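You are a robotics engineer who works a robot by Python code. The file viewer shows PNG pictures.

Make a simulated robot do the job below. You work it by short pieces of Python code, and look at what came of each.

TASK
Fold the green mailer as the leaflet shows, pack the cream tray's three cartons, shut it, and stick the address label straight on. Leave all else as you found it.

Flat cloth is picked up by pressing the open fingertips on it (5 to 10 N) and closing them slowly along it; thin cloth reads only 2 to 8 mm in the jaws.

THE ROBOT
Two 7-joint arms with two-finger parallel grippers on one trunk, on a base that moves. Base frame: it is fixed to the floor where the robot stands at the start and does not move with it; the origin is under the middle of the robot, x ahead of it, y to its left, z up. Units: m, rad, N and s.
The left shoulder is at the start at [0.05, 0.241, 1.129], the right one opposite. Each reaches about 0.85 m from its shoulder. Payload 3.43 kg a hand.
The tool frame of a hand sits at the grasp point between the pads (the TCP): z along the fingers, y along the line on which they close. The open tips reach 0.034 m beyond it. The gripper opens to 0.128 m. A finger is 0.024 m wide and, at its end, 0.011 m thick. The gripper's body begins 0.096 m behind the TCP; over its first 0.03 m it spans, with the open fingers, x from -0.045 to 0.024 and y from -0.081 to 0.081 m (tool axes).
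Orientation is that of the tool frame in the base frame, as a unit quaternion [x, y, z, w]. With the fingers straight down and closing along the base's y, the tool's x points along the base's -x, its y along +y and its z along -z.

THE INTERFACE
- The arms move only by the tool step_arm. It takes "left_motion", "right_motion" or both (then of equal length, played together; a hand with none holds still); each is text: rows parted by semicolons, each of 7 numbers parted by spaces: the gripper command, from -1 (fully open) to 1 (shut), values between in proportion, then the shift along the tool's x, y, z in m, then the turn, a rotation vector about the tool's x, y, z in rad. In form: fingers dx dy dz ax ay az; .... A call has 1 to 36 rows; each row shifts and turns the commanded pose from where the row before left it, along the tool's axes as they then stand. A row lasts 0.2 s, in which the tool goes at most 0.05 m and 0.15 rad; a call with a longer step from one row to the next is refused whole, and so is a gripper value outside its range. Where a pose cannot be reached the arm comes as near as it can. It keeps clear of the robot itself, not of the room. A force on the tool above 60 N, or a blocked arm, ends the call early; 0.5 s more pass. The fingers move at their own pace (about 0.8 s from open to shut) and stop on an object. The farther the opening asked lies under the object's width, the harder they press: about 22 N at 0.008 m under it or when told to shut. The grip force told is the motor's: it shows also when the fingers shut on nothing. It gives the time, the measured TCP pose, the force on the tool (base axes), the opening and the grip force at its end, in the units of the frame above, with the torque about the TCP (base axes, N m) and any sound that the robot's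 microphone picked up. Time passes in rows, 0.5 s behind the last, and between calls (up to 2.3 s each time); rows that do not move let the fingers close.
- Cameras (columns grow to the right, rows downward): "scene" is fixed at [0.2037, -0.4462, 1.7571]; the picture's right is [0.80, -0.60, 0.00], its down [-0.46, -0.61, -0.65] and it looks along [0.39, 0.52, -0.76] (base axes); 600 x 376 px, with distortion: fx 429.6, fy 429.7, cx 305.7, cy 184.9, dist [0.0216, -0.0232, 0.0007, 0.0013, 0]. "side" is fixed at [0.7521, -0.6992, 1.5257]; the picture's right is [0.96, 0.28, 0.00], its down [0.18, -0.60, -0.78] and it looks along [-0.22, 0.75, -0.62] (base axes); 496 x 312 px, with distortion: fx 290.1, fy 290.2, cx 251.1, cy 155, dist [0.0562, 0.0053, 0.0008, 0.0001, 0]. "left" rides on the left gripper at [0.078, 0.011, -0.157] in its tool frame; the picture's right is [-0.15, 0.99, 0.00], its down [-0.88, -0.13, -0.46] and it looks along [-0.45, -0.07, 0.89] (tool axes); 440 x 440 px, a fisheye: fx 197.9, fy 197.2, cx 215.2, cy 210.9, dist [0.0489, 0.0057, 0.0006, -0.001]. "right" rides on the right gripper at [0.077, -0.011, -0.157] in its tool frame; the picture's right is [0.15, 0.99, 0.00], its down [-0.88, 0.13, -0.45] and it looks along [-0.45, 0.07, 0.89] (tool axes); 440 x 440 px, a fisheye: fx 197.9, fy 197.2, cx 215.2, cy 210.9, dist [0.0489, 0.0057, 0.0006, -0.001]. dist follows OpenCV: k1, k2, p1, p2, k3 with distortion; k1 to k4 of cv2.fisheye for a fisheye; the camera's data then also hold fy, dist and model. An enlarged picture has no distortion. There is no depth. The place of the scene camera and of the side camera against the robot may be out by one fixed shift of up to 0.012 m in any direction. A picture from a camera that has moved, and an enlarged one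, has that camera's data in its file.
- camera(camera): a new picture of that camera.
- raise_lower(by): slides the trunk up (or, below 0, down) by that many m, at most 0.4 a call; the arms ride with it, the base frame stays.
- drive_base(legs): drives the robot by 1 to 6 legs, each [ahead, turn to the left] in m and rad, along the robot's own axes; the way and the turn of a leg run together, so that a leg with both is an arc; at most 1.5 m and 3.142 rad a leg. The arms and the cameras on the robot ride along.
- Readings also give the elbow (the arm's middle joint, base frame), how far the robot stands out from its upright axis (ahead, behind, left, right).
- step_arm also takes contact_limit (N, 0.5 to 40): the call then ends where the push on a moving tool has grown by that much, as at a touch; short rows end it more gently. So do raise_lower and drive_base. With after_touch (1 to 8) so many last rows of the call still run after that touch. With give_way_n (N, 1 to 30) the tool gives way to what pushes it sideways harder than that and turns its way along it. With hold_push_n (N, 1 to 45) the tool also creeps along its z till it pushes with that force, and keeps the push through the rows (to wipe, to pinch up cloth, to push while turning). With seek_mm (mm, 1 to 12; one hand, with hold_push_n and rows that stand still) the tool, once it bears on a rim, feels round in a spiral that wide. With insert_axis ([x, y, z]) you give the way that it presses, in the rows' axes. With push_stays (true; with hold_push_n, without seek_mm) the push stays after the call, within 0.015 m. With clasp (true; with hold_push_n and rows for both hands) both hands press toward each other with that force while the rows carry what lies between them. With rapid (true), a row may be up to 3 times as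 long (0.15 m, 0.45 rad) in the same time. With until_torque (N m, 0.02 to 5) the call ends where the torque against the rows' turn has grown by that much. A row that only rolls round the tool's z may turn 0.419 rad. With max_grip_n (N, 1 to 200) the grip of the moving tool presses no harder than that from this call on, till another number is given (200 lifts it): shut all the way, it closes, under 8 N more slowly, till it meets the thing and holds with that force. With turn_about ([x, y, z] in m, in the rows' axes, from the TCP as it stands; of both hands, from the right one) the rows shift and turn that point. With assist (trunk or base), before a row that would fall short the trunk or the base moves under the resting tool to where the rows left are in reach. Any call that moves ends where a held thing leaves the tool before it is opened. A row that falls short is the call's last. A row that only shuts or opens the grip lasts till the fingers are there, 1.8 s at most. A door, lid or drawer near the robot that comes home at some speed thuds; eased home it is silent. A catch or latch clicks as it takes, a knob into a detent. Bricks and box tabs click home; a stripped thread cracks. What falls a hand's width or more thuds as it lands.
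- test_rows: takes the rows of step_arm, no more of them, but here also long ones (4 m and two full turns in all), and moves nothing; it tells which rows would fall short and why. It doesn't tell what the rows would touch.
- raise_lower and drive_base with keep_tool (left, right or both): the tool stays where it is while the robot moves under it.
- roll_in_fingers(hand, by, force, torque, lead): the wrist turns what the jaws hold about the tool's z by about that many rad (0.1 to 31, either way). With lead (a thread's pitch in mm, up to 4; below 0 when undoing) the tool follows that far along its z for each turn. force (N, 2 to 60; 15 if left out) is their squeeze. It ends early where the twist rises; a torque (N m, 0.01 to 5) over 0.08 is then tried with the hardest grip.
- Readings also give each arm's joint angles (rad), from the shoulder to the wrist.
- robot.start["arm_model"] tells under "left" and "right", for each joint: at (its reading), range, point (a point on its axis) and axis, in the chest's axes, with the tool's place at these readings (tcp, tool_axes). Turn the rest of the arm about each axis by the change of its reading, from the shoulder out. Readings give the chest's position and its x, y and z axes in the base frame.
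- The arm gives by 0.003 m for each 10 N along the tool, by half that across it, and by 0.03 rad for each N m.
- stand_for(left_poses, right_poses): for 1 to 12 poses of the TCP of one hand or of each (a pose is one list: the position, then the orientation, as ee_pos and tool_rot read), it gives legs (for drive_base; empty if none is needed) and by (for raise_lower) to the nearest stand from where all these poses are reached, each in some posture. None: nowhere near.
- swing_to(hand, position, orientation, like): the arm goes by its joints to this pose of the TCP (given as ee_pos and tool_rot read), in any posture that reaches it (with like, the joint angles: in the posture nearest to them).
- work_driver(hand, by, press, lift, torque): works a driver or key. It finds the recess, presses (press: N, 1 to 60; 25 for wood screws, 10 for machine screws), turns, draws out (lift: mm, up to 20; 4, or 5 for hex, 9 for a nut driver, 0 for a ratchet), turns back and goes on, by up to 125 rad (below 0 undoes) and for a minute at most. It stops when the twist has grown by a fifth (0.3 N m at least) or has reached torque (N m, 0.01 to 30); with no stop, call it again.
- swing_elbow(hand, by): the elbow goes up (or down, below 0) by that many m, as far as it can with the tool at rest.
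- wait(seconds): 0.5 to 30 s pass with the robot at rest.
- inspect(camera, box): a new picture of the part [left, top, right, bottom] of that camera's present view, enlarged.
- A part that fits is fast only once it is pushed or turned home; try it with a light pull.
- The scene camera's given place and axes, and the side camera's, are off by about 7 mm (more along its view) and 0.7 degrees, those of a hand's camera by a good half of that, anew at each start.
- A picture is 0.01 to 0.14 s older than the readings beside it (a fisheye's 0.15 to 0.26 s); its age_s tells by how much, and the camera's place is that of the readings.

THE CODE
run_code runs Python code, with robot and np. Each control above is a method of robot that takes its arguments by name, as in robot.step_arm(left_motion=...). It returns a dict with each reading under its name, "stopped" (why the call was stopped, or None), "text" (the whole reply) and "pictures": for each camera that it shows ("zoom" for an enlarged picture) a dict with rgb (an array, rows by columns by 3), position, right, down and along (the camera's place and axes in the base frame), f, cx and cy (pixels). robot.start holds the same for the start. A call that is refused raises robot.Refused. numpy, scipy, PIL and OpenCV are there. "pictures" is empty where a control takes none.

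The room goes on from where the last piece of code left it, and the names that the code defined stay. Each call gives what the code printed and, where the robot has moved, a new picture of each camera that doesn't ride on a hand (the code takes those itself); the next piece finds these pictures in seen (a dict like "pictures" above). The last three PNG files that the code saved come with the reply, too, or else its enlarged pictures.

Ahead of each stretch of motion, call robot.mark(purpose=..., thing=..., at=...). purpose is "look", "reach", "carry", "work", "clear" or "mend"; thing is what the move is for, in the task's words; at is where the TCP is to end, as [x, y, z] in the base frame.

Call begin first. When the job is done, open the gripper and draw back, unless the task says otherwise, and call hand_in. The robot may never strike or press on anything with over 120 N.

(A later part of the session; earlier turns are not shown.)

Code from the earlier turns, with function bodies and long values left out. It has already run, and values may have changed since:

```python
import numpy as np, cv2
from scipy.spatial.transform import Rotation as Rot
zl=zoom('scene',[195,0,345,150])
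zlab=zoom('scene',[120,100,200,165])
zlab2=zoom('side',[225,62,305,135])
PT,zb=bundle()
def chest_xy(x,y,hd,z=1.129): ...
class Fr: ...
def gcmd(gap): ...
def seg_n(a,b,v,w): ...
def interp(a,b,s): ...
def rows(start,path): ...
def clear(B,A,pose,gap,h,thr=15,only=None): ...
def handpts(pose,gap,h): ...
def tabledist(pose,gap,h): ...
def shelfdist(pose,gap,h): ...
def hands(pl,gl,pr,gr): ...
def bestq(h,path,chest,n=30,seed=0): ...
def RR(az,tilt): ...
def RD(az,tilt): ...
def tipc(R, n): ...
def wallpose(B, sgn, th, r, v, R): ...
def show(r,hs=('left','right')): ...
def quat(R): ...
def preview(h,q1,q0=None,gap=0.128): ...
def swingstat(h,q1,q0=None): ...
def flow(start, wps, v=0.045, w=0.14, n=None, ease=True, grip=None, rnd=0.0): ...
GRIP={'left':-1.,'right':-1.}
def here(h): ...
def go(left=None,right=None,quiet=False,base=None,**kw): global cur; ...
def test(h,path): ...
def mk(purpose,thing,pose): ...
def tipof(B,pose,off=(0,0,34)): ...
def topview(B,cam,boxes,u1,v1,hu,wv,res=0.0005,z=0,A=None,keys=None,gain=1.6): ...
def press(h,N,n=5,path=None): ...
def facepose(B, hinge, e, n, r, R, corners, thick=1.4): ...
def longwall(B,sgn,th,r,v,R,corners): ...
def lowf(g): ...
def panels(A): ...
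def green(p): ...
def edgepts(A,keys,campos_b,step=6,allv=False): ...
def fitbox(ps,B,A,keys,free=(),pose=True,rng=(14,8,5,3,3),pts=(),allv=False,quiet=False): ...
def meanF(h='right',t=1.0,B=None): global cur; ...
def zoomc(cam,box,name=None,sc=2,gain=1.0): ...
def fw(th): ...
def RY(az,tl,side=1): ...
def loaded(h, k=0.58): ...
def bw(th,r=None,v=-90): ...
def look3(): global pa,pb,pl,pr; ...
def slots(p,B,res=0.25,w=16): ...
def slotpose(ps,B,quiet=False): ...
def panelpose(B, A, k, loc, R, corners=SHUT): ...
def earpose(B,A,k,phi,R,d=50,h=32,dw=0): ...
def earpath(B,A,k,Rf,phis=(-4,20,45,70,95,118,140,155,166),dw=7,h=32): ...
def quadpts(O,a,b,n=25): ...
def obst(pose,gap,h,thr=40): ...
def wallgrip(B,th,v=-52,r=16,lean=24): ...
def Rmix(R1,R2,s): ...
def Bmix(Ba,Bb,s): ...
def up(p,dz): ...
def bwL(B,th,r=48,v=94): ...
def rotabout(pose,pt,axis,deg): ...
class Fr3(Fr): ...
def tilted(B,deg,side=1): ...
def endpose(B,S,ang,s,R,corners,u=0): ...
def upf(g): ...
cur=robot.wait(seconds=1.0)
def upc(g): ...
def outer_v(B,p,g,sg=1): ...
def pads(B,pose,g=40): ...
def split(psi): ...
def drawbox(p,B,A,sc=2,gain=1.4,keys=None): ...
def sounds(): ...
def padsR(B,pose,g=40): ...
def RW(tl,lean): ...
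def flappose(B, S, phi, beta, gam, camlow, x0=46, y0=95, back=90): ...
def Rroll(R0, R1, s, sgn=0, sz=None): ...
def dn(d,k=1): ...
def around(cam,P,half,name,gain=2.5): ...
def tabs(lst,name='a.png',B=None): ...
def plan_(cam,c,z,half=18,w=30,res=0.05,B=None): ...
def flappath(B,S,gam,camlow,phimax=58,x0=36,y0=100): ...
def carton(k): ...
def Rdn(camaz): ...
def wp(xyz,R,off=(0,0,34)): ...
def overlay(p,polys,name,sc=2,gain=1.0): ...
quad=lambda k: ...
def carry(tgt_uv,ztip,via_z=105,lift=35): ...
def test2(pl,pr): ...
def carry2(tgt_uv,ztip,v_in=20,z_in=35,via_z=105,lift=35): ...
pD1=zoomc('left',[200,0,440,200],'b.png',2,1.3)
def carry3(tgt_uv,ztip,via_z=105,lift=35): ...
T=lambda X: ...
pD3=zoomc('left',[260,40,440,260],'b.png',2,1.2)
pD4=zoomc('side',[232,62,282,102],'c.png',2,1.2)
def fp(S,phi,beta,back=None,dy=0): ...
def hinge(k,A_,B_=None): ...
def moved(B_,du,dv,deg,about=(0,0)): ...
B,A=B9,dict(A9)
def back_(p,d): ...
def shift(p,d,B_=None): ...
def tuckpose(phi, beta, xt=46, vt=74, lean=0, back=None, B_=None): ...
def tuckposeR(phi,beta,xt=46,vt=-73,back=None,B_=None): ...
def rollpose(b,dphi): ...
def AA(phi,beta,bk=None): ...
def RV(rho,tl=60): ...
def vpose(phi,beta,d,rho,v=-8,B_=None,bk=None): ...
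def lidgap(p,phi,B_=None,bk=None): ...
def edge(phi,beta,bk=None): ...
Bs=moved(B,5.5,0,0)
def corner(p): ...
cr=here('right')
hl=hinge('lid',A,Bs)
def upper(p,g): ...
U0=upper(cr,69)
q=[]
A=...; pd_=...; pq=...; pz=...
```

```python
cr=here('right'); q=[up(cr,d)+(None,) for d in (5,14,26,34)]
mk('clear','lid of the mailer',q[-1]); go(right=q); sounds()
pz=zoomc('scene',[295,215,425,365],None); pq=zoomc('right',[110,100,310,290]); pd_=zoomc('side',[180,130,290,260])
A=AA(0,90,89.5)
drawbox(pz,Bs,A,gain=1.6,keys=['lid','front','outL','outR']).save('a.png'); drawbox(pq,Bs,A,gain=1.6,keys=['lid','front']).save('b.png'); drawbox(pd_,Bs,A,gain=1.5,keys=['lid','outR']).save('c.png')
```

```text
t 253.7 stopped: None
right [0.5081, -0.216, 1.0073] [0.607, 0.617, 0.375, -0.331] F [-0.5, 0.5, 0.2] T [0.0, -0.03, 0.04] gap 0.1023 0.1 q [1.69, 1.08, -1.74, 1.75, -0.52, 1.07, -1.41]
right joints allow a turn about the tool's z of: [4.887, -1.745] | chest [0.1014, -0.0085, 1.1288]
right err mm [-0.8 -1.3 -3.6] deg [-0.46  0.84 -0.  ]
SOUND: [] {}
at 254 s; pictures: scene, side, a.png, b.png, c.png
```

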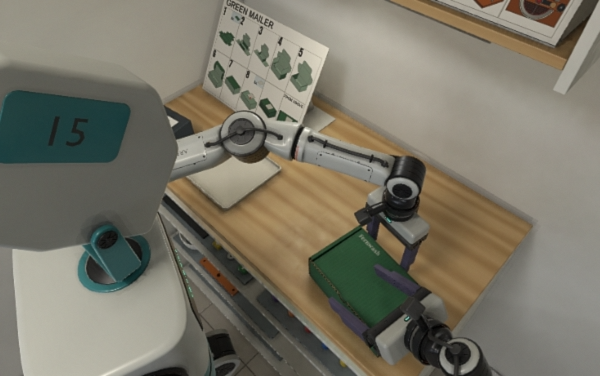

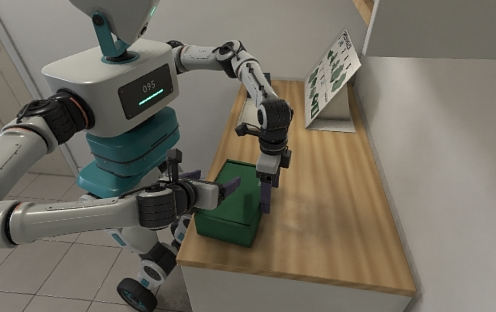

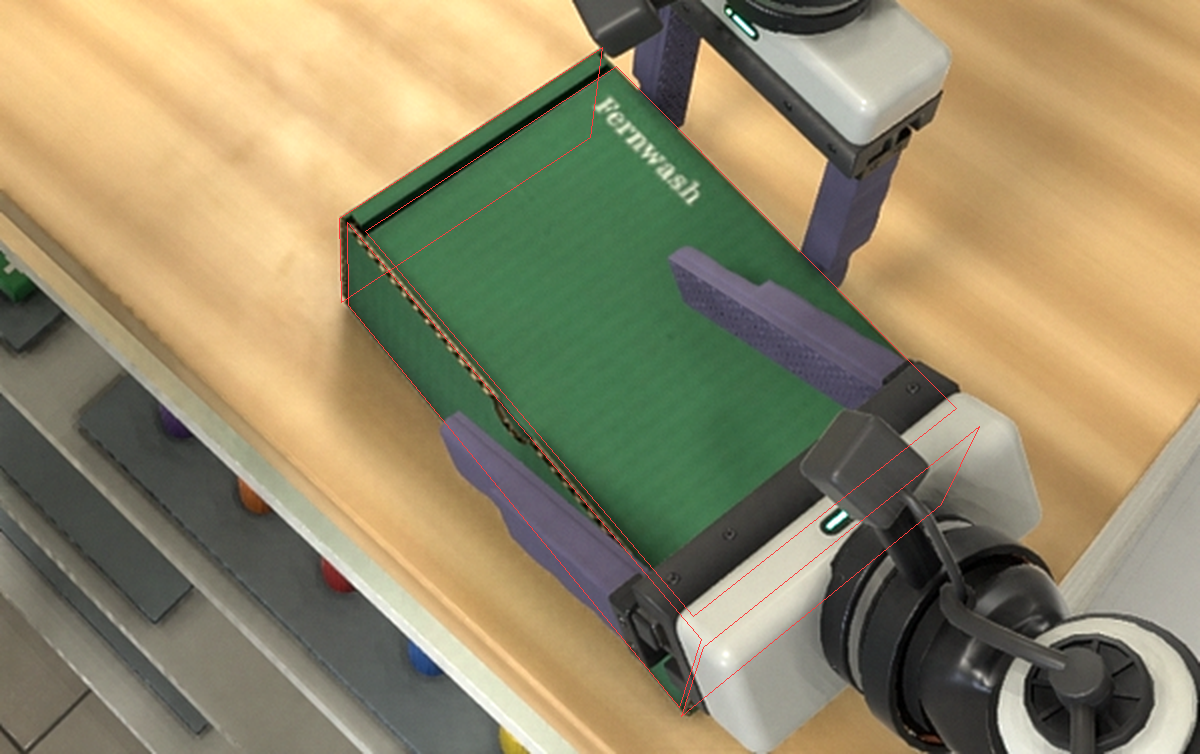

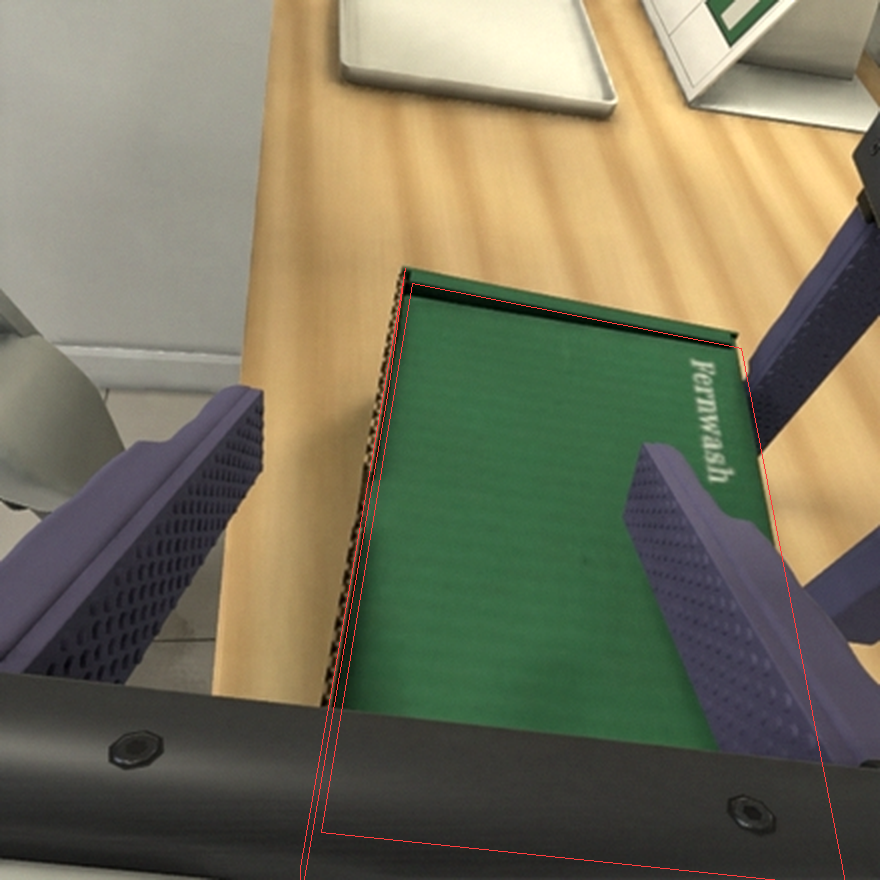

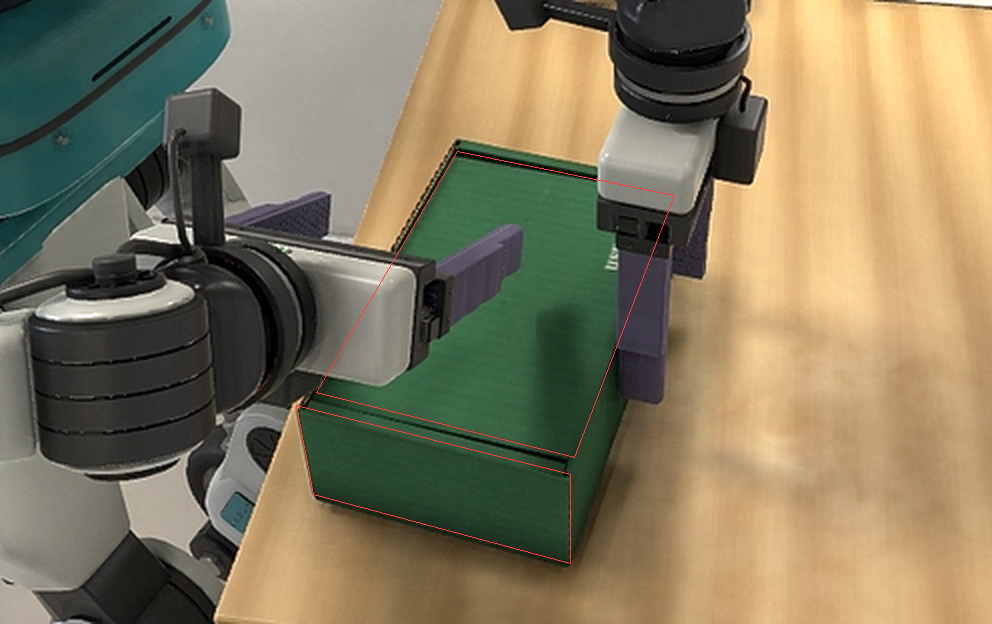

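```python
import inspect as _i
pa=zoomc('scene',[200,0,330,150],'leaf.png')
pb=zoomc('side',[222,52,292,112],'disp.png')
pc=zoomc('scene',[0,0,600,376],'all.png')
```

```text
at 254 s; pictures: leaf.png, disp.png, all.png
```

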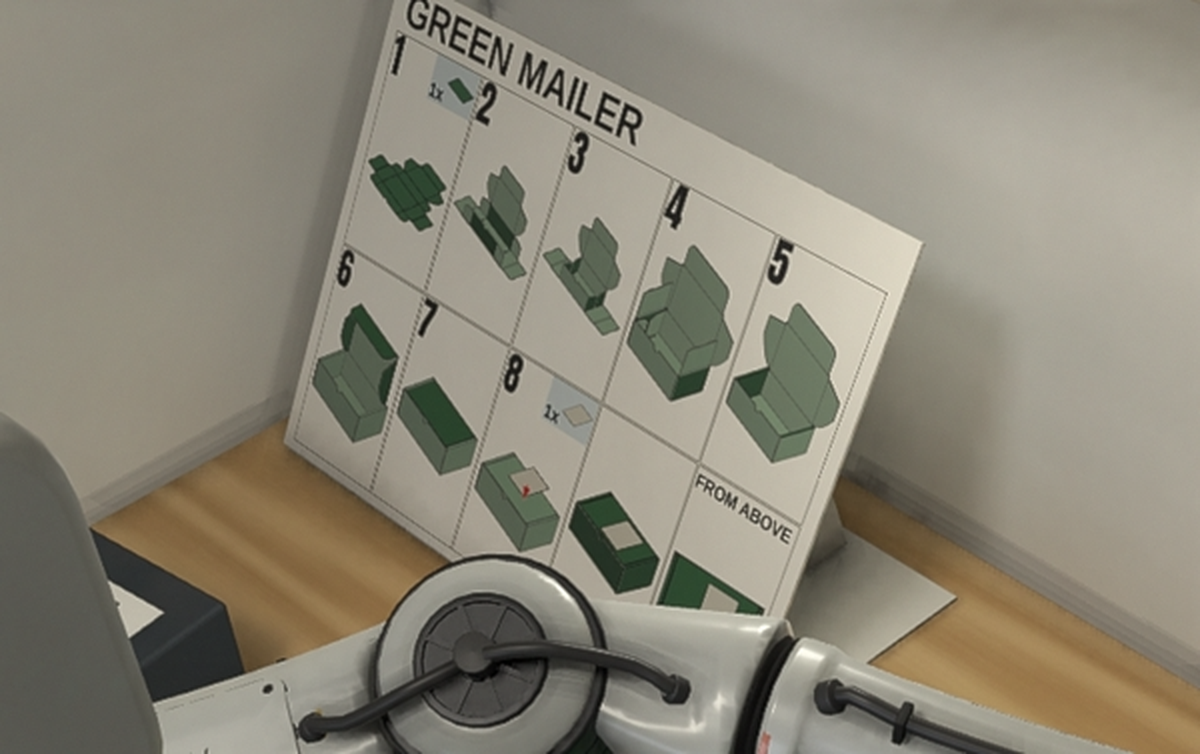

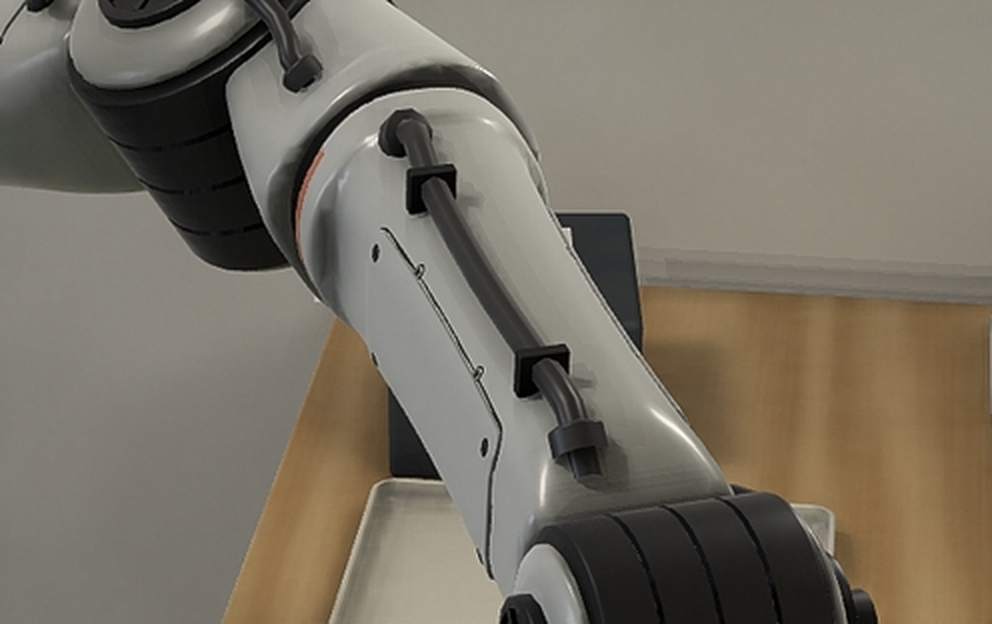

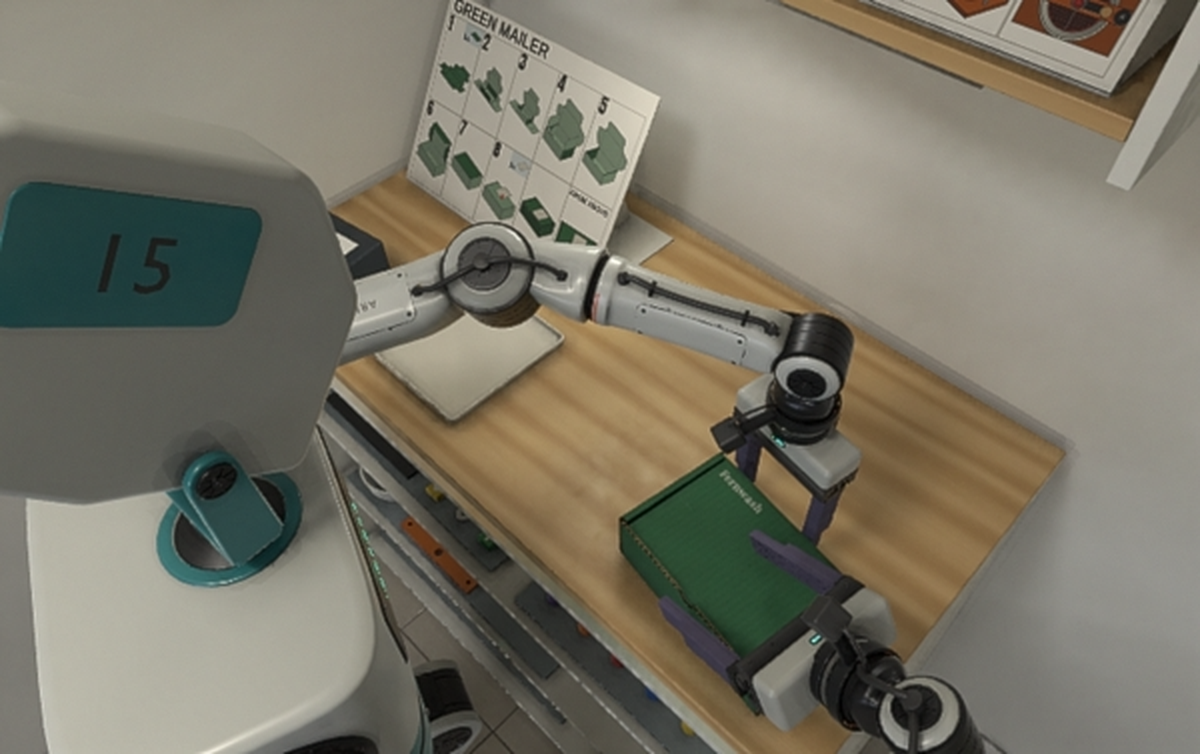

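```python
from PIL import Image
import cv2
def sv(p,name,sc=2,gain=1.0):
    im=np.clip(p['rgb'].astype(float)*gain,0,255).astype(np.uint8)
    im=cv2.resize(im,None,fx=sc,fy=sc,interpolation=cv2.INTER_CUBIC)
    Image.fromarray(im).save(name)
for n in ['pD1','pD2','pD3','pD4','pdisp']:
    p=globals()[n]; print(n,p['rgb'].shape,np.round(p['position'],3),p['f'])
sv(pD1,'a.png',2,1.3); sv(pD3,'b.png',2,1.3); sv(pD4,'c.png',2,1.3)
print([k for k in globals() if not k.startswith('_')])
```

```text
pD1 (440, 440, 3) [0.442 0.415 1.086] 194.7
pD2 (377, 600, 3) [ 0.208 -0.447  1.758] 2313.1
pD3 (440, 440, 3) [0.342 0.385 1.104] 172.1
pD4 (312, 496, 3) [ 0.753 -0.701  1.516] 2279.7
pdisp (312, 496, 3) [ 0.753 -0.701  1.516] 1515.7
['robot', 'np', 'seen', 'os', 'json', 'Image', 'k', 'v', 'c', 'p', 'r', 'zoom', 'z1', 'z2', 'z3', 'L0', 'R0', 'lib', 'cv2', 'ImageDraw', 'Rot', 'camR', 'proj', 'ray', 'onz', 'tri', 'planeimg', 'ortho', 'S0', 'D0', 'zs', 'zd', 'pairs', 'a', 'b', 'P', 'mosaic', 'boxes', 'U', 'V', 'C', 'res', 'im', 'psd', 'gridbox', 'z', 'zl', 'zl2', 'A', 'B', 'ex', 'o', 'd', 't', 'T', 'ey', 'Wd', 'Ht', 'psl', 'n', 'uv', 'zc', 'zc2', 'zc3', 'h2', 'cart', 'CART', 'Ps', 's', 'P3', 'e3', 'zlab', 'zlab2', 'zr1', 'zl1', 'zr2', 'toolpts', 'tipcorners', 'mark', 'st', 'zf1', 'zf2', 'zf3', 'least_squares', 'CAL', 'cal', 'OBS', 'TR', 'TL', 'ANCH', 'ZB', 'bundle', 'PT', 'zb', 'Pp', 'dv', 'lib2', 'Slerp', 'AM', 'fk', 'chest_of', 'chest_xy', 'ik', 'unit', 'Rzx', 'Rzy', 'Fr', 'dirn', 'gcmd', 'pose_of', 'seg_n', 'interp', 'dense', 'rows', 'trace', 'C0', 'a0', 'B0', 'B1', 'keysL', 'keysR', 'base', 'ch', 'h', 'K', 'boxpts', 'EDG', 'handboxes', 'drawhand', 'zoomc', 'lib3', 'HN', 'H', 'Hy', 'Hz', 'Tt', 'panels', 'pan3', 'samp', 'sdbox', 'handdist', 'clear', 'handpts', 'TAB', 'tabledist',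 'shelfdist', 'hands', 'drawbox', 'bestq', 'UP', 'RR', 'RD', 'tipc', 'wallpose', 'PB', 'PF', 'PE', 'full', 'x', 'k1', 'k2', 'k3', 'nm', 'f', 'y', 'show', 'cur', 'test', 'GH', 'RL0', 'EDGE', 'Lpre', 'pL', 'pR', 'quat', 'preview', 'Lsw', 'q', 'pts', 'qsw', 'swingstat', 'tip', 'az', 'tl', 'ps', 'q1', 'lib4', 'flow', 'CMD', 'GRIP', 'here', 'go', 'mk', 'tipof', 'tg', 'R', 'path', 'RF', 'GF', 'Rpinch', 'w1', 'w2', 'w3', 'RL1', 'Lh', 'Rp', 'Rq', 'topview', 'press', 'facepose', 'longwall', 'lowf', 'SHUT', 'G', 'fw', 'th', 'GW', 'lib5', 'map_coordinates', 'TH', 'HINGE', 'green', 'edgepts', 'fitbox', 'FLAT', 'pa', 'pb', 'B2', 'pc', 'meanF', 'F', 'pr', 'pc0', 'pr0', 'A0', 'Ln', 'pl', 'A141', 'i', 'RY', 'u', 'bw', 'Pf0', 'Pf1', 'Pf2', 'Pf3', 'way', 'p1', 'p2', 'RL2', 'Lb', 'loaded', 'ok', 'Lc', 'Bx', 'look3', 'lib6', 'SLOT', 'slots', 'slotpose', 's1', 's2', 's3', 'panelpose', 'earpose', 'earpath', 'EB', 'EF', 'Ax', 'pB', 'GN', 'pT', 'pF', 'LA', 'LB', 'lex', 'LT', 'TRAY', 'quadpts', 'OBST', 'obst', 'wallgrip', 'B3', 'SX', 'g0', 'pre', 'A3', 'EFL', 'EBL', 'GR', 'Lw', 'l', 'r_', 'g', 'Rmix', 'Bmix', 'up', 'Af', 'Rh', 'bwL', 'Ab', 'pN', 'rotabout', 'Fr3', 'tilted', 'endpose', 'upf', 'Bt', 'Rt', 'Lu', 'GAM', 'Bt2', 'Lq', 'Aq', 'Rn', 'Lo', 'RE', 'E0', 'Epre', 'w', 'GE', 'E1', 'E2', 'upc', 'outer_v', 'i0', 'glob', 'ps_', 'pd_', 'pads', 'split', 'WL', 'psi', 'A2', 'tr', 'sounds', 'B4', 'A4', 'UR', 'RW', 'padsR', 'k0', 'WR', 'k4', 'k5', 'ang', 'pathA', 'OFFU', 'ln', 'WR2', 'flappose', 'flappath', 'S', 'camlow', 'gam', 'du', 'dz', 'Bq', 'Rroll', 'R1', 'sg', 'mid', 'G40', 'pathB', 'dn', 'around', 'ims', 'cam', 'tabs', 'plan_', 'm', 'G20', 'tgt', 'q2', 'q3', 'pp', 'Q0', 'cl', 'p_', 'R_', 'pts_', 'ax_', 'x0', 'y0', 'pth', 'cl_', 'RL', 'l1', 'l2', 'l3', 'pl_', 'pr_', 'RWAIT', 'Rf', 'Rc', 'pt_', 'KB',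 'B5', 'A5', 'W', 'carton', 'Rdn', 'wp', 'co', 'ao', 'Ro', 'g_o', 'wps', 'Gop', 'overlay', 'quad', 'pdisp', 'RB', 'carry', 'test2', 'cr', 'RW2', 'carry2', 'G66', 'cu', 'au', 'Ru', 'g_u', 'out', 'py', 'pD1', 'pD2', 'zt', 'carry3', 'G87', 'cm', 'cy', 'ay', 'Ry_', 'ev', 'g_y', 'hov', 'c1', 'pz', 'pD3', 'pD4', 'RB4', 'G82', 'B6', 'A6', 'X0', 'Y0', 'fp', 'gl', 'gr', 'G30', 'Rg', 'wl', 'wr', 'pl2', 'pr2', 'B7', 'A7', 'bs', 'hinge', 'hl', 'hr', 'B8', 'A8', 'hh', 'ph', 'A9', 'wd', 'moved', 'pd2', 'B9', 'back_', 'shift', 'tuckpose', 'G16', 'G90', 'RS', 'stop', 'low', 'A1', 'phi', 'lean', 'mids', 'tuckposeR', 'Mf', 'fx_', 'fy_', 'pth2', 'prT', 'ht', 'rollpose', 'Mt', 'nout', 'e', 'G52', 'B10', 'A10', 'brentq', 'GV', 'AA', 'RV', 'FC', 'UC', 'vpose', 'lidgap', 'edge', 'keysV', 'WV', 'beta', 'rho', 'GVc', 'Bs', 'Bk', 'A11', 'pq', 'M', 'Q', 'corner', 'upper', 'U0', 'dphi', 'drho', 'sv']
at 254 s; pictures: a.png, b.png, c.png
```

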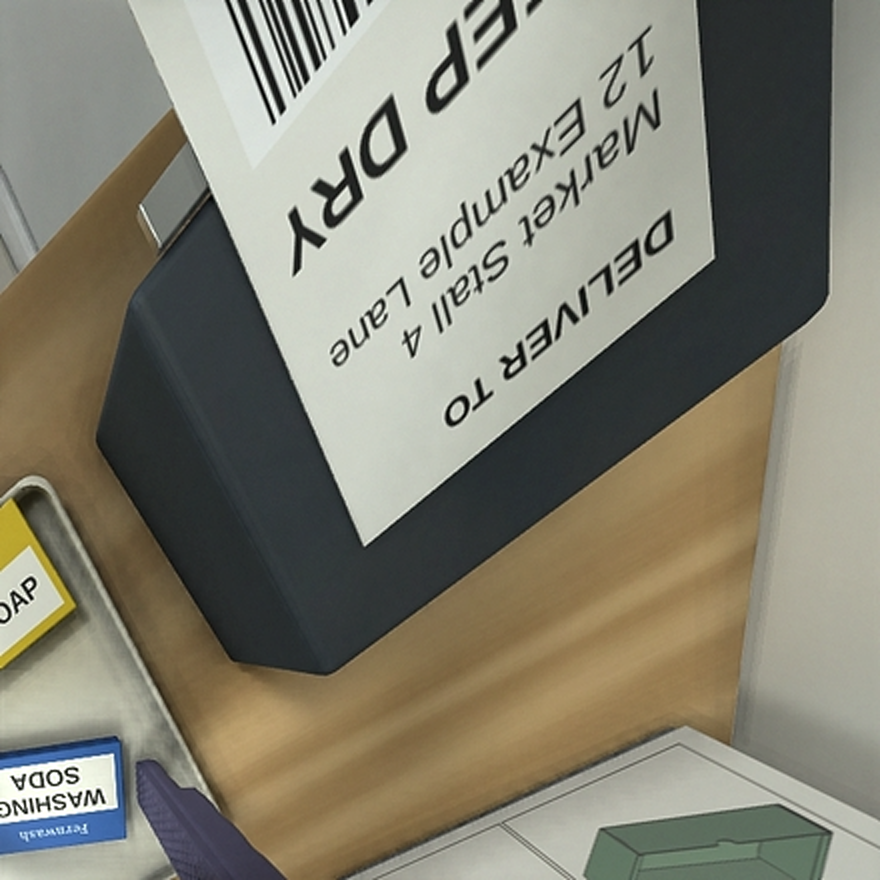

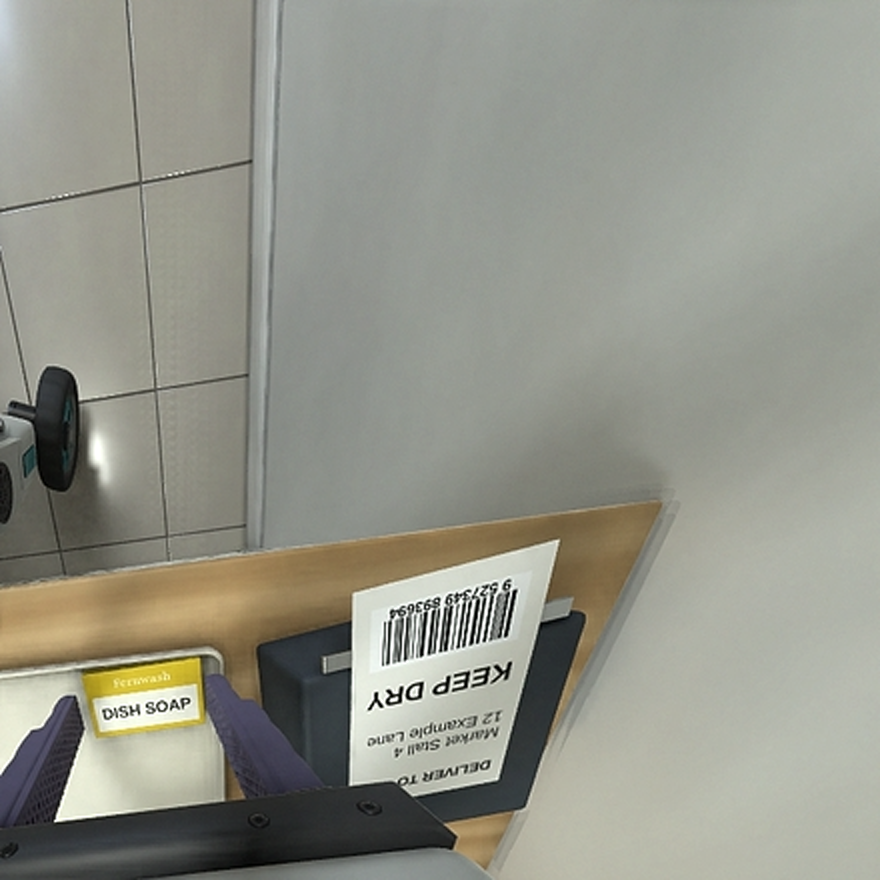

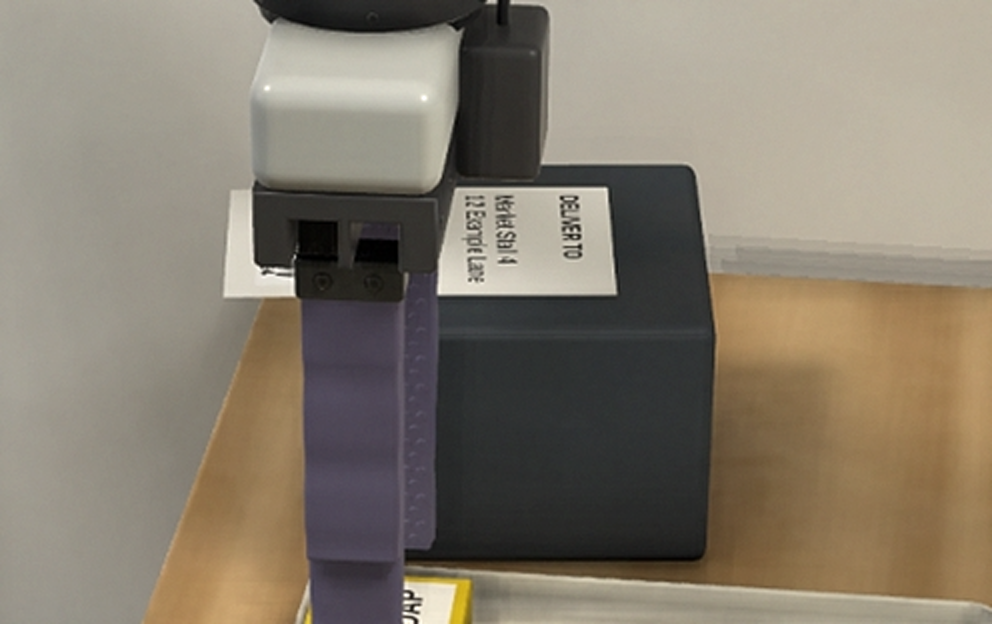

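```python
sv(zl,'a.png',2,1.2); sv(zlab,'b.png',2,1.2); sv(zlab2,'c.png',2,1.2)
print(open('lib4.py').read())
```

```text
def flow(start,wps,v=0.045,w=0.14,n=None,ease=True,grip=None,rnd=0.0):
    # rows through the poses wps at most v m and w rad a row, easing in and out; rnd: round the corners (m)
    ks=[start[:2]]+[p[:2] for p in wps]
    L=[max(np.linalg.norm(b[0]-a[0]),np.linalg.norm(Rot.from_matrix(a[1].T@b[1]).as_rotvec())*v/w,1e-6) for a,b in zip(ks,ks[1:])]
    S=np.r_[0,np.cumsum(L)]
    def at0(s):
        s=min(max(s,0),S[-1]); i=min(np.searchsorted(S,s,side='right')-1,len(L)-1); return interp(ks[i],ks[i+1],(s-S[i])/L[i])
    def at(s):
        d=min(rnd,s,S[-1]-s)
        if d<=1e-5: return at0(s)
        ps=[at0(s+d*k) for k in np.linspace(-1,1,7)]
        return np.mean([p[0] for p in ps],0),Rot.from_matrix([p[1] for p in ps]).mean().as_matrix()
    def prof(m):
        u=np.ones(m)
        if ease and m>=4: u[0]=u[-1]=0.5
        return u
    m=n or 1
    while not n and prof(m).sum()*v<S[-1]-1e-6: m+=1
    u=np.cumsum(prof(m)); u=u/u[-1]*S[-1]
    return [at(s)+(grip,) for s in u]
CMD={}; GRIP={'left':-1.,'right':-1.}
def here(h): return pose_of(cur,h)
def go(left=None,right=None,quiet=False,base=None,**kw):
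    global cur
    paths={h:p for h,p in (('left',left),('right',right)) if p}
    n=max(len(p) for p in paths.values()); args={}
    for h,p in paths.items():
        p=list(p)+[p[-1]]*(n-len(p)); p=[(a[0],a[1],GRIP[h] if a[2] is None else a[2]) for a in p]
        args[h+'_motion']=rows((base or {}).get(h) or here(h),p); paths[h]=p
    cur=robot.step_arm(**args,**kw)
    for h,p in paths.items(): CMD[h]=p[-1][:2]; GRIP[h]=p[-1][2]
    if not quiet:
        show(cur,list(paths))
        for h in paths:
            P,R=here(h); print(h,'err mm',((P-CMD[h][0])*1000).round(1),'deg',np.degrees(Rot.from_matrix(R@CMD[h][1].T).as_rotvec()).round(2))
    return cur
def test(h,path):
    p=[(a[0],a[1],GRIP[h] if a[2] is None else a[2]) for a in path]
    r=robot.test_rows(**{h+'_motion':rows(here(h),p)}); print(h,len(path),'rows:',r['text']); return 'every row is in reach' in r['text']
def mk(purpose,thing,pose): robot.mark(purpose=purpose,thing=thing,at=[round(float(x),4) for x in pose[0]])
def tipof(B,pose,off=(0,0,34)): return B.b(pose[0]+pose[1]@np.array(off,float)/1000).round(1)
at 254 s; pictures: a.png, b.png, c.png
```

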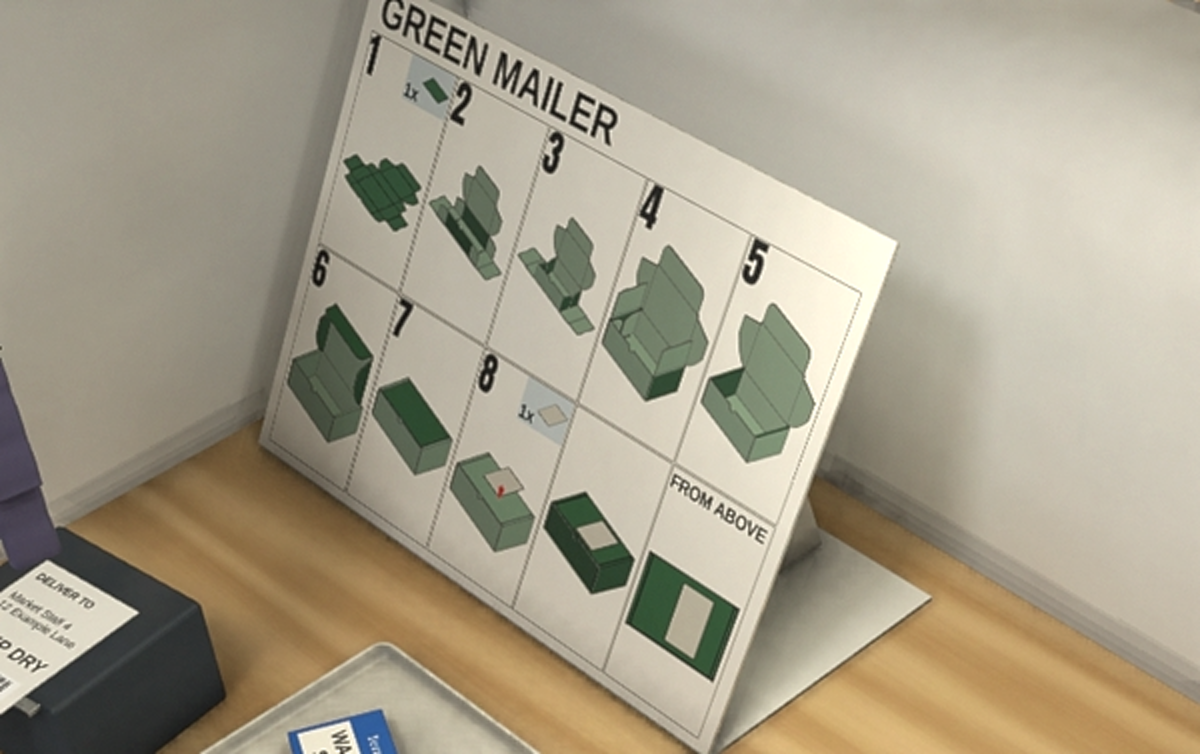

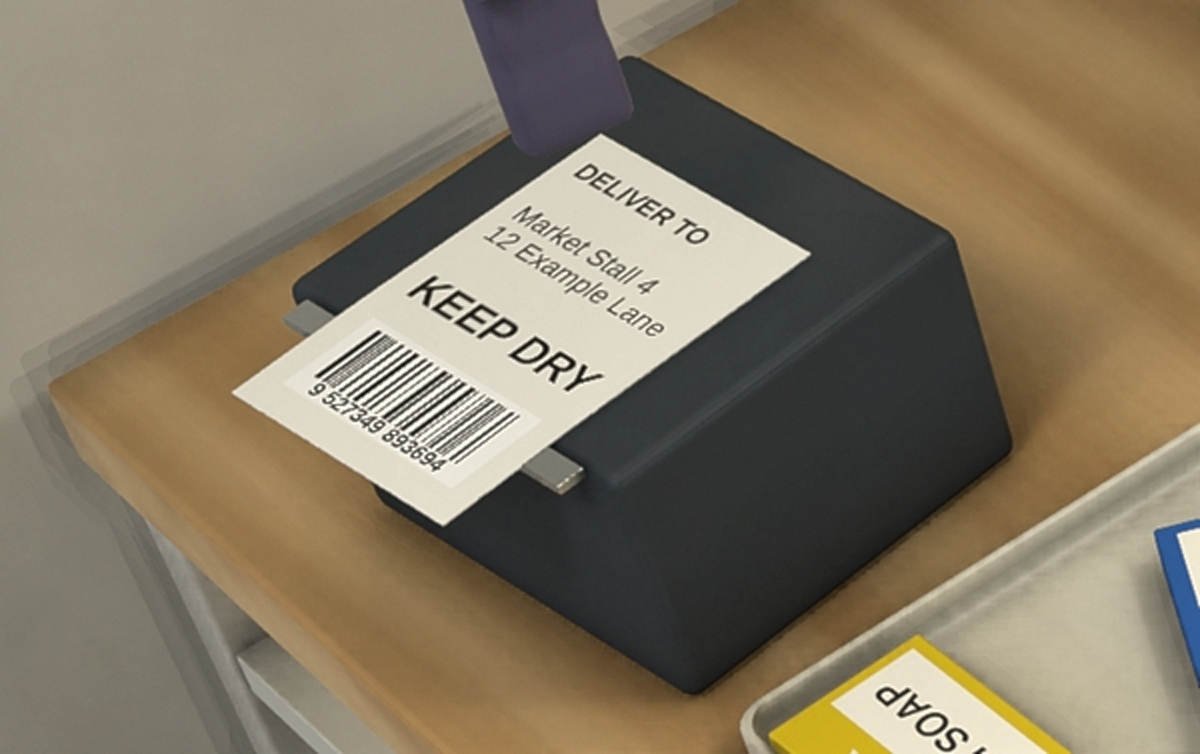

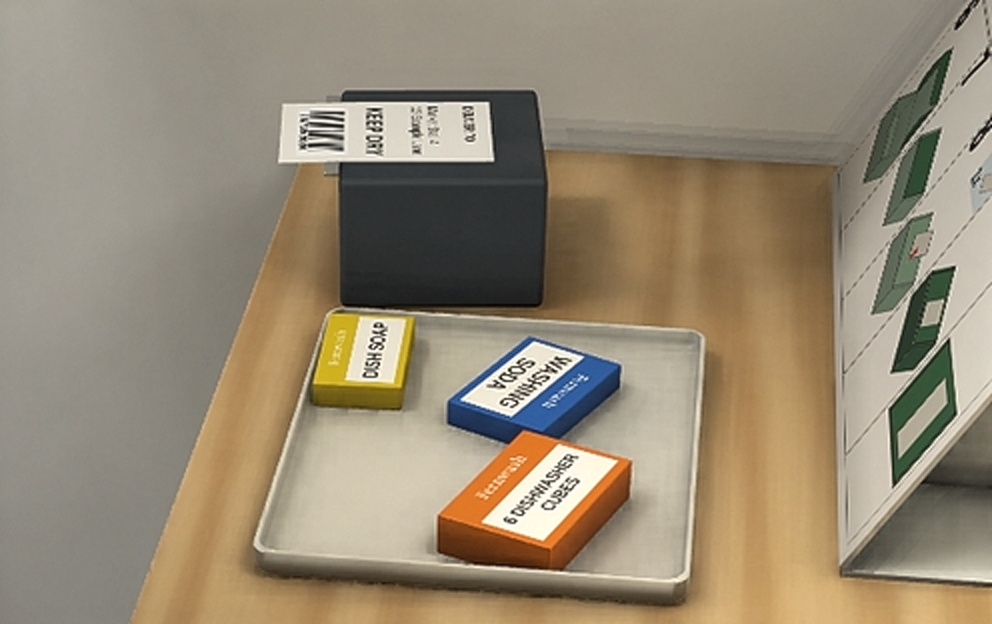

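```python
Ld=[np.array(PT[k]) for k in ['l0','l1','l2','l3']]; print(np.round(Ld,4))
E=(Ld[0]+Ld[3])/2; E[2]=0.956
DL=Fr(E,np.radians(16.3))   # label frame on the dispenser: origin in the middle of the free edge
print(RY(0,90,-1).round(2), RY(0,90,1).round(2))
def relstand(pose,st):
    # the pose that, from the present stand, is what 'pose' would be from the stand st=(x,y,hd,dz)
    x,y,hd=cur['robot x, y, heading'] if 'robot x, y, heading' in cur else (0.101,-0.0095,-0.171)
    Rz=Rot.from_euler('z',hd-st[2]).as_matrix()
    return (Rz@(pose[0]-np.array([st[0],st[1],st[3]]))+np.array([x,y,0]), Rz@pose[1])
print([k for k in cur.keys()])
def standafter(ahead,turn,dz=0,s0=(0.101,-0.0095,-0.171)):
    x,y,hd=s0
    if abs(turn)<1e-6: return (x+ahead*np.cos(hd),y+ahead*np.sin(hd),hd,dz)
    r=ahead/turn; return (x+r*(np.sin(hd+turn)-np.sin(hd)),y-r*(np.cos(hd+turn)-np.cos(hd)),hd+turn,dz)
for side in (-1,1):
  Gd=DL.pose([13,0,0],RY(0,90,side)); Gpre=DL.pose([-25,0,0],RY(0,90,side))
  Pb=Bs.pose([-42,-19,90],RY(0,80,side)); Pr=Bs.pose([-85,-19,96],RY(0,80,side))
  for ah,tu in [(0,0),(-0.1,0),(-0.15,0),(-0.2,0),(-0.25,0),(-0.3,0),(-0.2,0.15),(-0.25,0.2),(-0.3,0.3),(-0.2,-0.15)]:
    st=standafter(ah,tu); chs=chest_xy(st[0],st[1],st[2])
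    a=bestq('left',[Gd,Gpre],chs,n=12); b=bestq('left',[Pb,Pr],chs,n=12)
    print(side,ah,tu,np.round(st,3),'\n   disp',a[:1],'\n   box ',b[:1])
```

```text
[[0.3311 0.5446 0.9556]
 [0.4401 0.5765 0.9564]
 [0.4612 0.5044 0.9564]
 [0.3516 0.4722 0.9552]]
[[-0.  0.  1.]
 [ 1.  0.  0.]
 [ 0.  1. -0.]] [[ 0. -0.  1.]
 [-1.  0.  0.]
 [-0. -1. -0.]]
['stopped', 'text', 'time_s', 'left_ee_pos', 'left_tool_rot', 'left_force', 'left_wrist_torque', 'left_finger_gap', 'left_grasp_force', 'left_joint angles', 'left_elbow', 'right_ee_pos', 'right_tool_rot', 'right_force', 'right_wrist_torque', 'right_finger_gap', 'right_grasp_force', 'right_joint angles', 'right_elbow', "right joints allow a turn about the tool's z of", 'trunk travel left (down, up)', 'robot x, y, heading', 'stands out', 'chest position', 'chest axes', 'pictures']
-1 0 0 [ 0.101 -0.01  -0.171  0.   ] 
   disp [(np.float64(0.0), np.float64(-0.1), [-0.2, -0.29, 1.94, 2.27, 1.79, -1.36, -2.65], [-0.18, -0.3, 2.09, 2.25, 1.87, -1.49, -2.66], np.float64(0.83))] 
   box  [(np.float64(0.021), np.float64(-0.04), [0.54, -0.36, -1.4, 1.7, -1.0, -1.89, -0.48], [0.42, -0.36, -1.46, 1.77, -1.13, -1.9, -0.54], np.float64(0.87))]
-1 -0.1 0 [ 0.002  0.008 -0.171  0.   ] 
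   disp [(np.float64(0.0), np.float64(-0.11), [0.21, 2.02, -1.85, 2.38, -1.27, -1.73, 1.23], [0.23, 1.99, -2.03, 2.4, -1.39, -1.84, 1.21], np.float64(1.23))] 
   box  [(np.float64(0.0), np.float64(-0.07), [0.84, -0.29, -1.34, 1.51, -0.65, -1.79, -0.29], [0.78, -0.34, -1.38, 1.58, -0.73, -1.88, -0.35], np.float64(0.93))]
-1 -0.15 0 [-0.047  0.016 -0.171  0.   ] 
   disp [(np.float64(0.0), np.float64(-0.08), [0.13, 2.0, -1.59, 2.38, -1.12, -1.64, 1.18], [0.1, 1.99, -1.72, 2.43, -1.22, -1.77, 1.17], np.float64(1.24))] 
   box  [(np.float64(0.0), np.float64(-0.11), [1.07, -0.26, -1.45, 1.37, -0.37, -1.74, -0.1], [1.04, -0.29, -1.47, 1.47, -0.41, -1.86, -0.14], np.float64(0.98))]
-1 -0.2 0 [-0.096  0.025 -0.171  0.   ] 
   disp [(np.float64(0.0), np.float64(-0.09), [-0.94, 0.35, 0.75, 2.35, 2.64, 0.25, 2.84], [-1.01, 0.19, 0.79, 2.42, 2.67, 0.14, 2.78], np.float64(0.95))] 
   box  [(np.float64(0.0), np.float64(-0.12), [1.23, -0.27, -1.54, 1.19, -0.18, -1.61, 0.02], [1.21, -0.28, -1.56, 1.32, -0.19, -1.75, 0.01], np.float64(1.03))]
-1 -0.25 0 [-0.145  0.033 -0.171  0.   ] 
   disp [(np.float64(0.0), np.float64(-0.13), [-0.82, 0.52, 0.64, 2.29, 2.61, 0.41, 2.87], [-0.88, 0.36, 0.68, 2.38, 2.65, 0.33, 2.78], np.float64(0.93))] 
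   box  [(np.float64(0.0), np.float64(-0.08), [1.34, -0.32, -1.64, 0.96, -0.03, -1.44, 0.1], [1.33, -0.3, -1.64, 1.13, -0.04, -1.59, 0.1], np.float64(1.06))]
-1 -0.3 0 [-0.195  0.042 -0.171  0.   ] 
   disp [(np.float64(0.0), np.float64(-0.21), [1.45, 1.8, -2.15, 2.2, 2.35, 1.08, -2.48], [1.41, 1.88, -2.19, 2.31, 2.28, 1.13, -2.49], np.float64(1.12))] 
   box  []
-1 -0.2 0.15 [-0.098  0.01  -0.021  0.   ] 
   disp [(np.float64(0.0), np.float64(-0.14), [-0.8, 0.6, 0.58, 2.29, 2.63, 0.35, 2.88], [-0.89, 0.45, 0.64, 2.37, 2.67, 0.26, 2.79], np.float64(0.94))] 
   box  []
-1 -0.25 0.2 [-0.148  0.008  0.029  0.   ] 
   disp [(np.float64(0.0), np.float64(-0.25), [-0.5, 0.72, 0.36, 2.16, -0.4, -0.44, -0.4], [-0.64, 0.65, 0.44, 2.27, -0.43, -0.41, -0.4], np.float64(0.92))] 
   box  []
-1 -0.3 0.3 [-0.198 -0.003  0.129  0.   ] 
   disp [(np.float64(0.0), np.float64(-0.44), [-0.06, 0.78, 0.01, 1.94, -0.33, -0.46, -0.48], [-0.23, 0.77, 0.11, 2.07, -0.36, -0.47, -0.46], np.float64(0.91))] 
   box  []
-1 -0.2 -0.15 [-0.093  0.039 -0.321  0.   ] 
   disp [(np.float64(0.0), np.float64(-0.07), [-1.02, 0.08, 0.9, 2.39, 2.68, 0.12, 2.79], [-1.08, -0.08, 0.92, 2.44, 2.66, -0.0, 2.8], np.float64(0.96))] 
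   box  [(np.float64(0.0), np.float64(-0.22), [1.03, -0.16, -1.28, 1.3, -0.47, -1.66, -0.17], [1.0, -0.19, -1.32, 1.41, -0.49, -1.79, -0.19], np.float64(0.97))]
1 0 0 [ 0.101 -0.01  -0.171  0.   ] 
   disp [(np.float64(0.0), np.float64(-0.05), [-0.46, -0.35, 1.73, 2.27, 1.92, -1.11, 0.42], [-0.23, -0.32, 2.05, 2.25, 1.9, -1.43, 0.46], np.float64(0.84))] 
   box  [(np.float64(0.021), np.float64(-0.04), [0.56, -0.36, -1.41, 1.7, -0.98, -1.91, 2.67], [0.42, -0.36, -1.46, 1.77, -1.13, -1.9, 2.6], np.float64(0.87))]
1 -0.1 0 [ 0.002  0.008 -0.171  0.   ] 
   disp [(np.float64(0.0), np.float64(-0.11), [0.25, 2.03, -1.88, 2.38, -1.28, -1.71, -1.91], [0.27, 2.0, -2.05, 2.4, -1.39, -1.83, -1.94], np.float64(1.23))] 
   box  [(np.float64(0.0), np.float64(-0.07), [0.87, -0.29, -1.37, 1.51, 2.52, 1.81, -0.27], [0.8, -0.33, -1.4, 1.58, 2.43, 1.9, -0.33], np.float64(0.93))]
1 -0.15 0 [-0.047  0.016 -0.171  0.   ] 
   disp [(np.float64(0.0), np.float64(-0.08), [0.02, 2.01, -1.51, 2.38, -1.1, -1.68, -1.94], [0.0, 1.98, -1.64, 2.43, -1.21, -1.8, -1.96], np.float64(1.23))] 
   box  [(np.float64(0.0), np.float64(-0.09), [0.9, -0.29, -1.29, 1.37, 2.54, 1.66, -0.26], [0.87, -0.31, -1.34, 1.47, 2.52, 1.78, -0.28], np.float64(0.95))]
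1 -0.2 0 [-0.096  0.025 -0.171  0.   ] 
   disp [(np.float64(0.0), np.float64(-0.09), [-0.93, 0.35, 0.75, 2.36, -0.49, -0.25, 2.82], [-0.99, 0.18, 0.79, 2.42, -0.39, -0.14, 2.69], np.float64(0.94))] 
   box  [(np.float64(0.0), np.float64(-0.09), [1.42, -0.29, -1.78, 1.19, 0.12, -1.62, -2.92], [1.51, -0.32, -1.85, 1.32, 0.24, -1.74, -2.83], np.float64(1.09))]
1 -0.25 0 [-0.145  0.033 -0.171  0.   ] 
   disp [(np.float64(0.0), np.float64(-0.13), [-0.78, 0.48, 0.65, 2.29, -0.42, -0.38, 2.73], [-0.86, 0.34, 0.69, 2.38, -0.41, -0.31, 2.67], np.float64(0.92))] 
   box  [(np.float64(0.0), np.float64(-0.05), [1.46, -0.34, -1.85, 0.96, 0.2, -1.42, -2.91], [1.53, -0.34, -1.9, 1.13, 0.28, -1.57, -2.84], np.float64(1.1))]
1 -0.3 0 [-0.195  0.042 -0.171  0.   ] 
   disp [(np.float64(0.0), np.float64(-0.2), [-0.63, 0.63, 0.52, 2.2, -0.47, -0.51, 2.8], [-0.71, 0.48, 0.58, 2.31, -0.44, -0.45, 2.69], np.float64(0.91))] 
   box  []
1 -0.2 0.15 [-0.098  0.01  -0.021  0.   ] 
   disp [(np.float64(0.0), np.float64(-0.14), [-0.76, 0.56, 0.59, 2.29, -0.39, -0.32, 2.72], [-0.86, 0.43, 0.64, 2.37, -0.37, -0.25, 2.67], np.float64(0.93))] 
   box  []
1 -0.25 0.2 [-0.148  0.008  0.029  0.   ] 
   disp [(np.float64(0.0), np.float64(-0.25), [-0.5, 0.73, 0.36, 2.16, -0.41, -0.44, 2.76], [-0.63, 0.62, 0.45, 2.27, -0.38, -0.4, 2.68], np.float64(0.92))] 
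   box  []
1 -0.3 0.3 [-0.198 -0.003  0.129  0.   ] 
   disp [(np.float64(0.0), np.float64(-0.44), [-0.04, 0.57, 0.15, 1.94, -0.01, -0.42, 2.14], [-0.18, 0.55, 0.22, 2.07, -0.01, -0.43, 2.15], np.float64(0.87))] 
   box  []
1 -0.2 -0.15 [-0.093  0.039 -0.321  0.   ] 
   disp [(np.float64(0.0), np.float64(-0.07), [-1.02, 0.08, 0.9, 2.39, -0.44, -0.12, 2.77], [-1.08, -0.08, 0.92, 2.44, -0.35, 0.0, 2.66], np.float64(0.96))] 
   box  [(np.float64(0.0), np.float64(-0.19), [0.94, -0.2, -1.17, 1.3, 2.55, 1.62, -0.25], [0.91, -0.21, -1.22, 1.41, 2.52, 1.74, -0.27], np.float64(0.95))]
at 254 s; pictures: none, as the robot has not moved
```

```python
def tlong(h,poses,g=None,start=None):
    p=[(a[0],a[1],GRIP[h] if g is None else g) for a in poses]
    return robot.test_rows(**{h+'_motion':rows(start or here(h),p)})
Lup=up(here('left'),90)
def densify(ps,v=0.08,w=0.3):
    out=[]
    for a,b in zip(ps,ps[1:]):
        n=seg_n(a,b,v,w); out+=[interp(a,b,(i+1)/n) for i in range(n)]
    return out
for side in (-1,1):
  Gd=DL.pose([13,0,0],RY(0,90,side)); Gpre=DL.pose([-25,0,0],RY(0,90,side))
  for ah,tu,dz in [(-0.2,0,0),(-0.25,0,0),(-0.25,0,0.1),(-0.3,0,0),(-0.3,0.3,0),(-0.35,0.3,0),(-0.3,0.3,-0.1)]:
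    st=standafter(ah,tu,dz)
    ps=[Lup]+densify([Lup,relstand(Gpre,st)])+[relstand(Gd,st)]
    r=tlong('left',ps); print(side,ah,tu,dz,len(ps),r['text'][:420],'\n')
print(r.keys())
print(robot.stand_for(left_poses=[list(np.r_[p[0],Rot.from_matrix(p[1]).as_quat()]) for p in [DL.pose([13,0,0],RY(0,90,-1)),DL.pose([-25,0,0],RY(0,90,-1)),Bs.pose([-42,-19,90],RY(0,80,-1)),Bs.pose([-85,-19,96],RY(0,80,-1))]])['text'])
```

```text
-1 -0.2 0 0 10 left hand would fall short: row 6, 7, 8, 9, 10 (row 6: joint 4 at its end (1 is at the shoulder); short by 0.018 m and 0.052 rad; another posture of the arm reaches the last pose; with assist the robot looks for a place from which the rows are in reach) 

-1 -0.25 0 0 10 left hand would fall short: row 7, 8, 9, 10 (row 7: joint 4 at its end (1 is at the shoulder); short by 0.063 m and 0.192 rad; another posture of the arm reaches the last pose; with assist the robot looks for a place from which the rows are in reach) 

-1 -0.25 0 0.1 10 left hand would fall short: row 7 (row 7: joint 3, 4 at its end (1 is at the shoulder); short by 0.011 m and 0.035 rad; another posture of the arm reaches the last pose; with assist the robot looks for a place from which the rows are in reach) 

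-1 -0.3 0 0 10 left hand would fall short: row 7, 8, 9 (row 7: joint 3, 4 at its end (1 is at the shoulder); short by 0.013 m and 0.035 rad; another posture of the arm reaches the last pose; with assist the robot looks for a place from which the rows are in reach) 

-1 -0.3 0.3 0 9 every row is in reach 

-1 -0.35 0.3 0 9 every row is in reach 

-1 -0.3 0.3 -0.1 9 every row is in reach 

1 -0.2 0 0 10 left hand would fall short: row 5, 6, 7, 8, 9, 10 (row 5: joint 4 at its end (1 is at the shoulder); short by 0.033 m and 0.122 rad; another posture of the arm reaches the last pose; with assist the robot looks for a place from which the rows are in reach) 

1 -0.25 0 0 10 left hand would fall short: row 5, 6, 7, 8, 9, 10 (row 5: joint 4 at its end (1 is at the shoulder); short by 0.005 m and 0.017 rad; another posture of the arm reaches the last pose; with assist the robot looks for a place from which the rows are in reach) 

1 -0.25 0 0.1 10 left hand would fall short: row 5, 6, 7, 8, 9, 10 (row 5: joint 4 at its end (1 is at the shoulder); short by 0.005 m and 0.017 rad; another posture of the arm reaches the last pose; with assist the robot looks for a place from which the rows are in reach) 

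1 -0.3 0 0 10 left hand would fall short: row 6, 7, 8, 9, 10 (row 6: joint 4 at its end (1 is at the shoulder); short by 0.041 m and 0.157 rad; another posture of the arm reaches the last pose; with assist the robot looks for a place from which the rows are in reach) 

1 -0.3 0.3 0 9 every row is in reach 

1 -0.35 0.3 0 9 every row is in reach 

1 -0.3 0.3 -0.1 9 every row is in reach 

dict_keys(['stopped', 'text', 'every row is in reach', 'pictures'])
legs: [[0.0, 0.785], [-0.1061, 0.0], [0.0, -0.785]]
by: 0.0
at 254 s; pictures: scene, side
```

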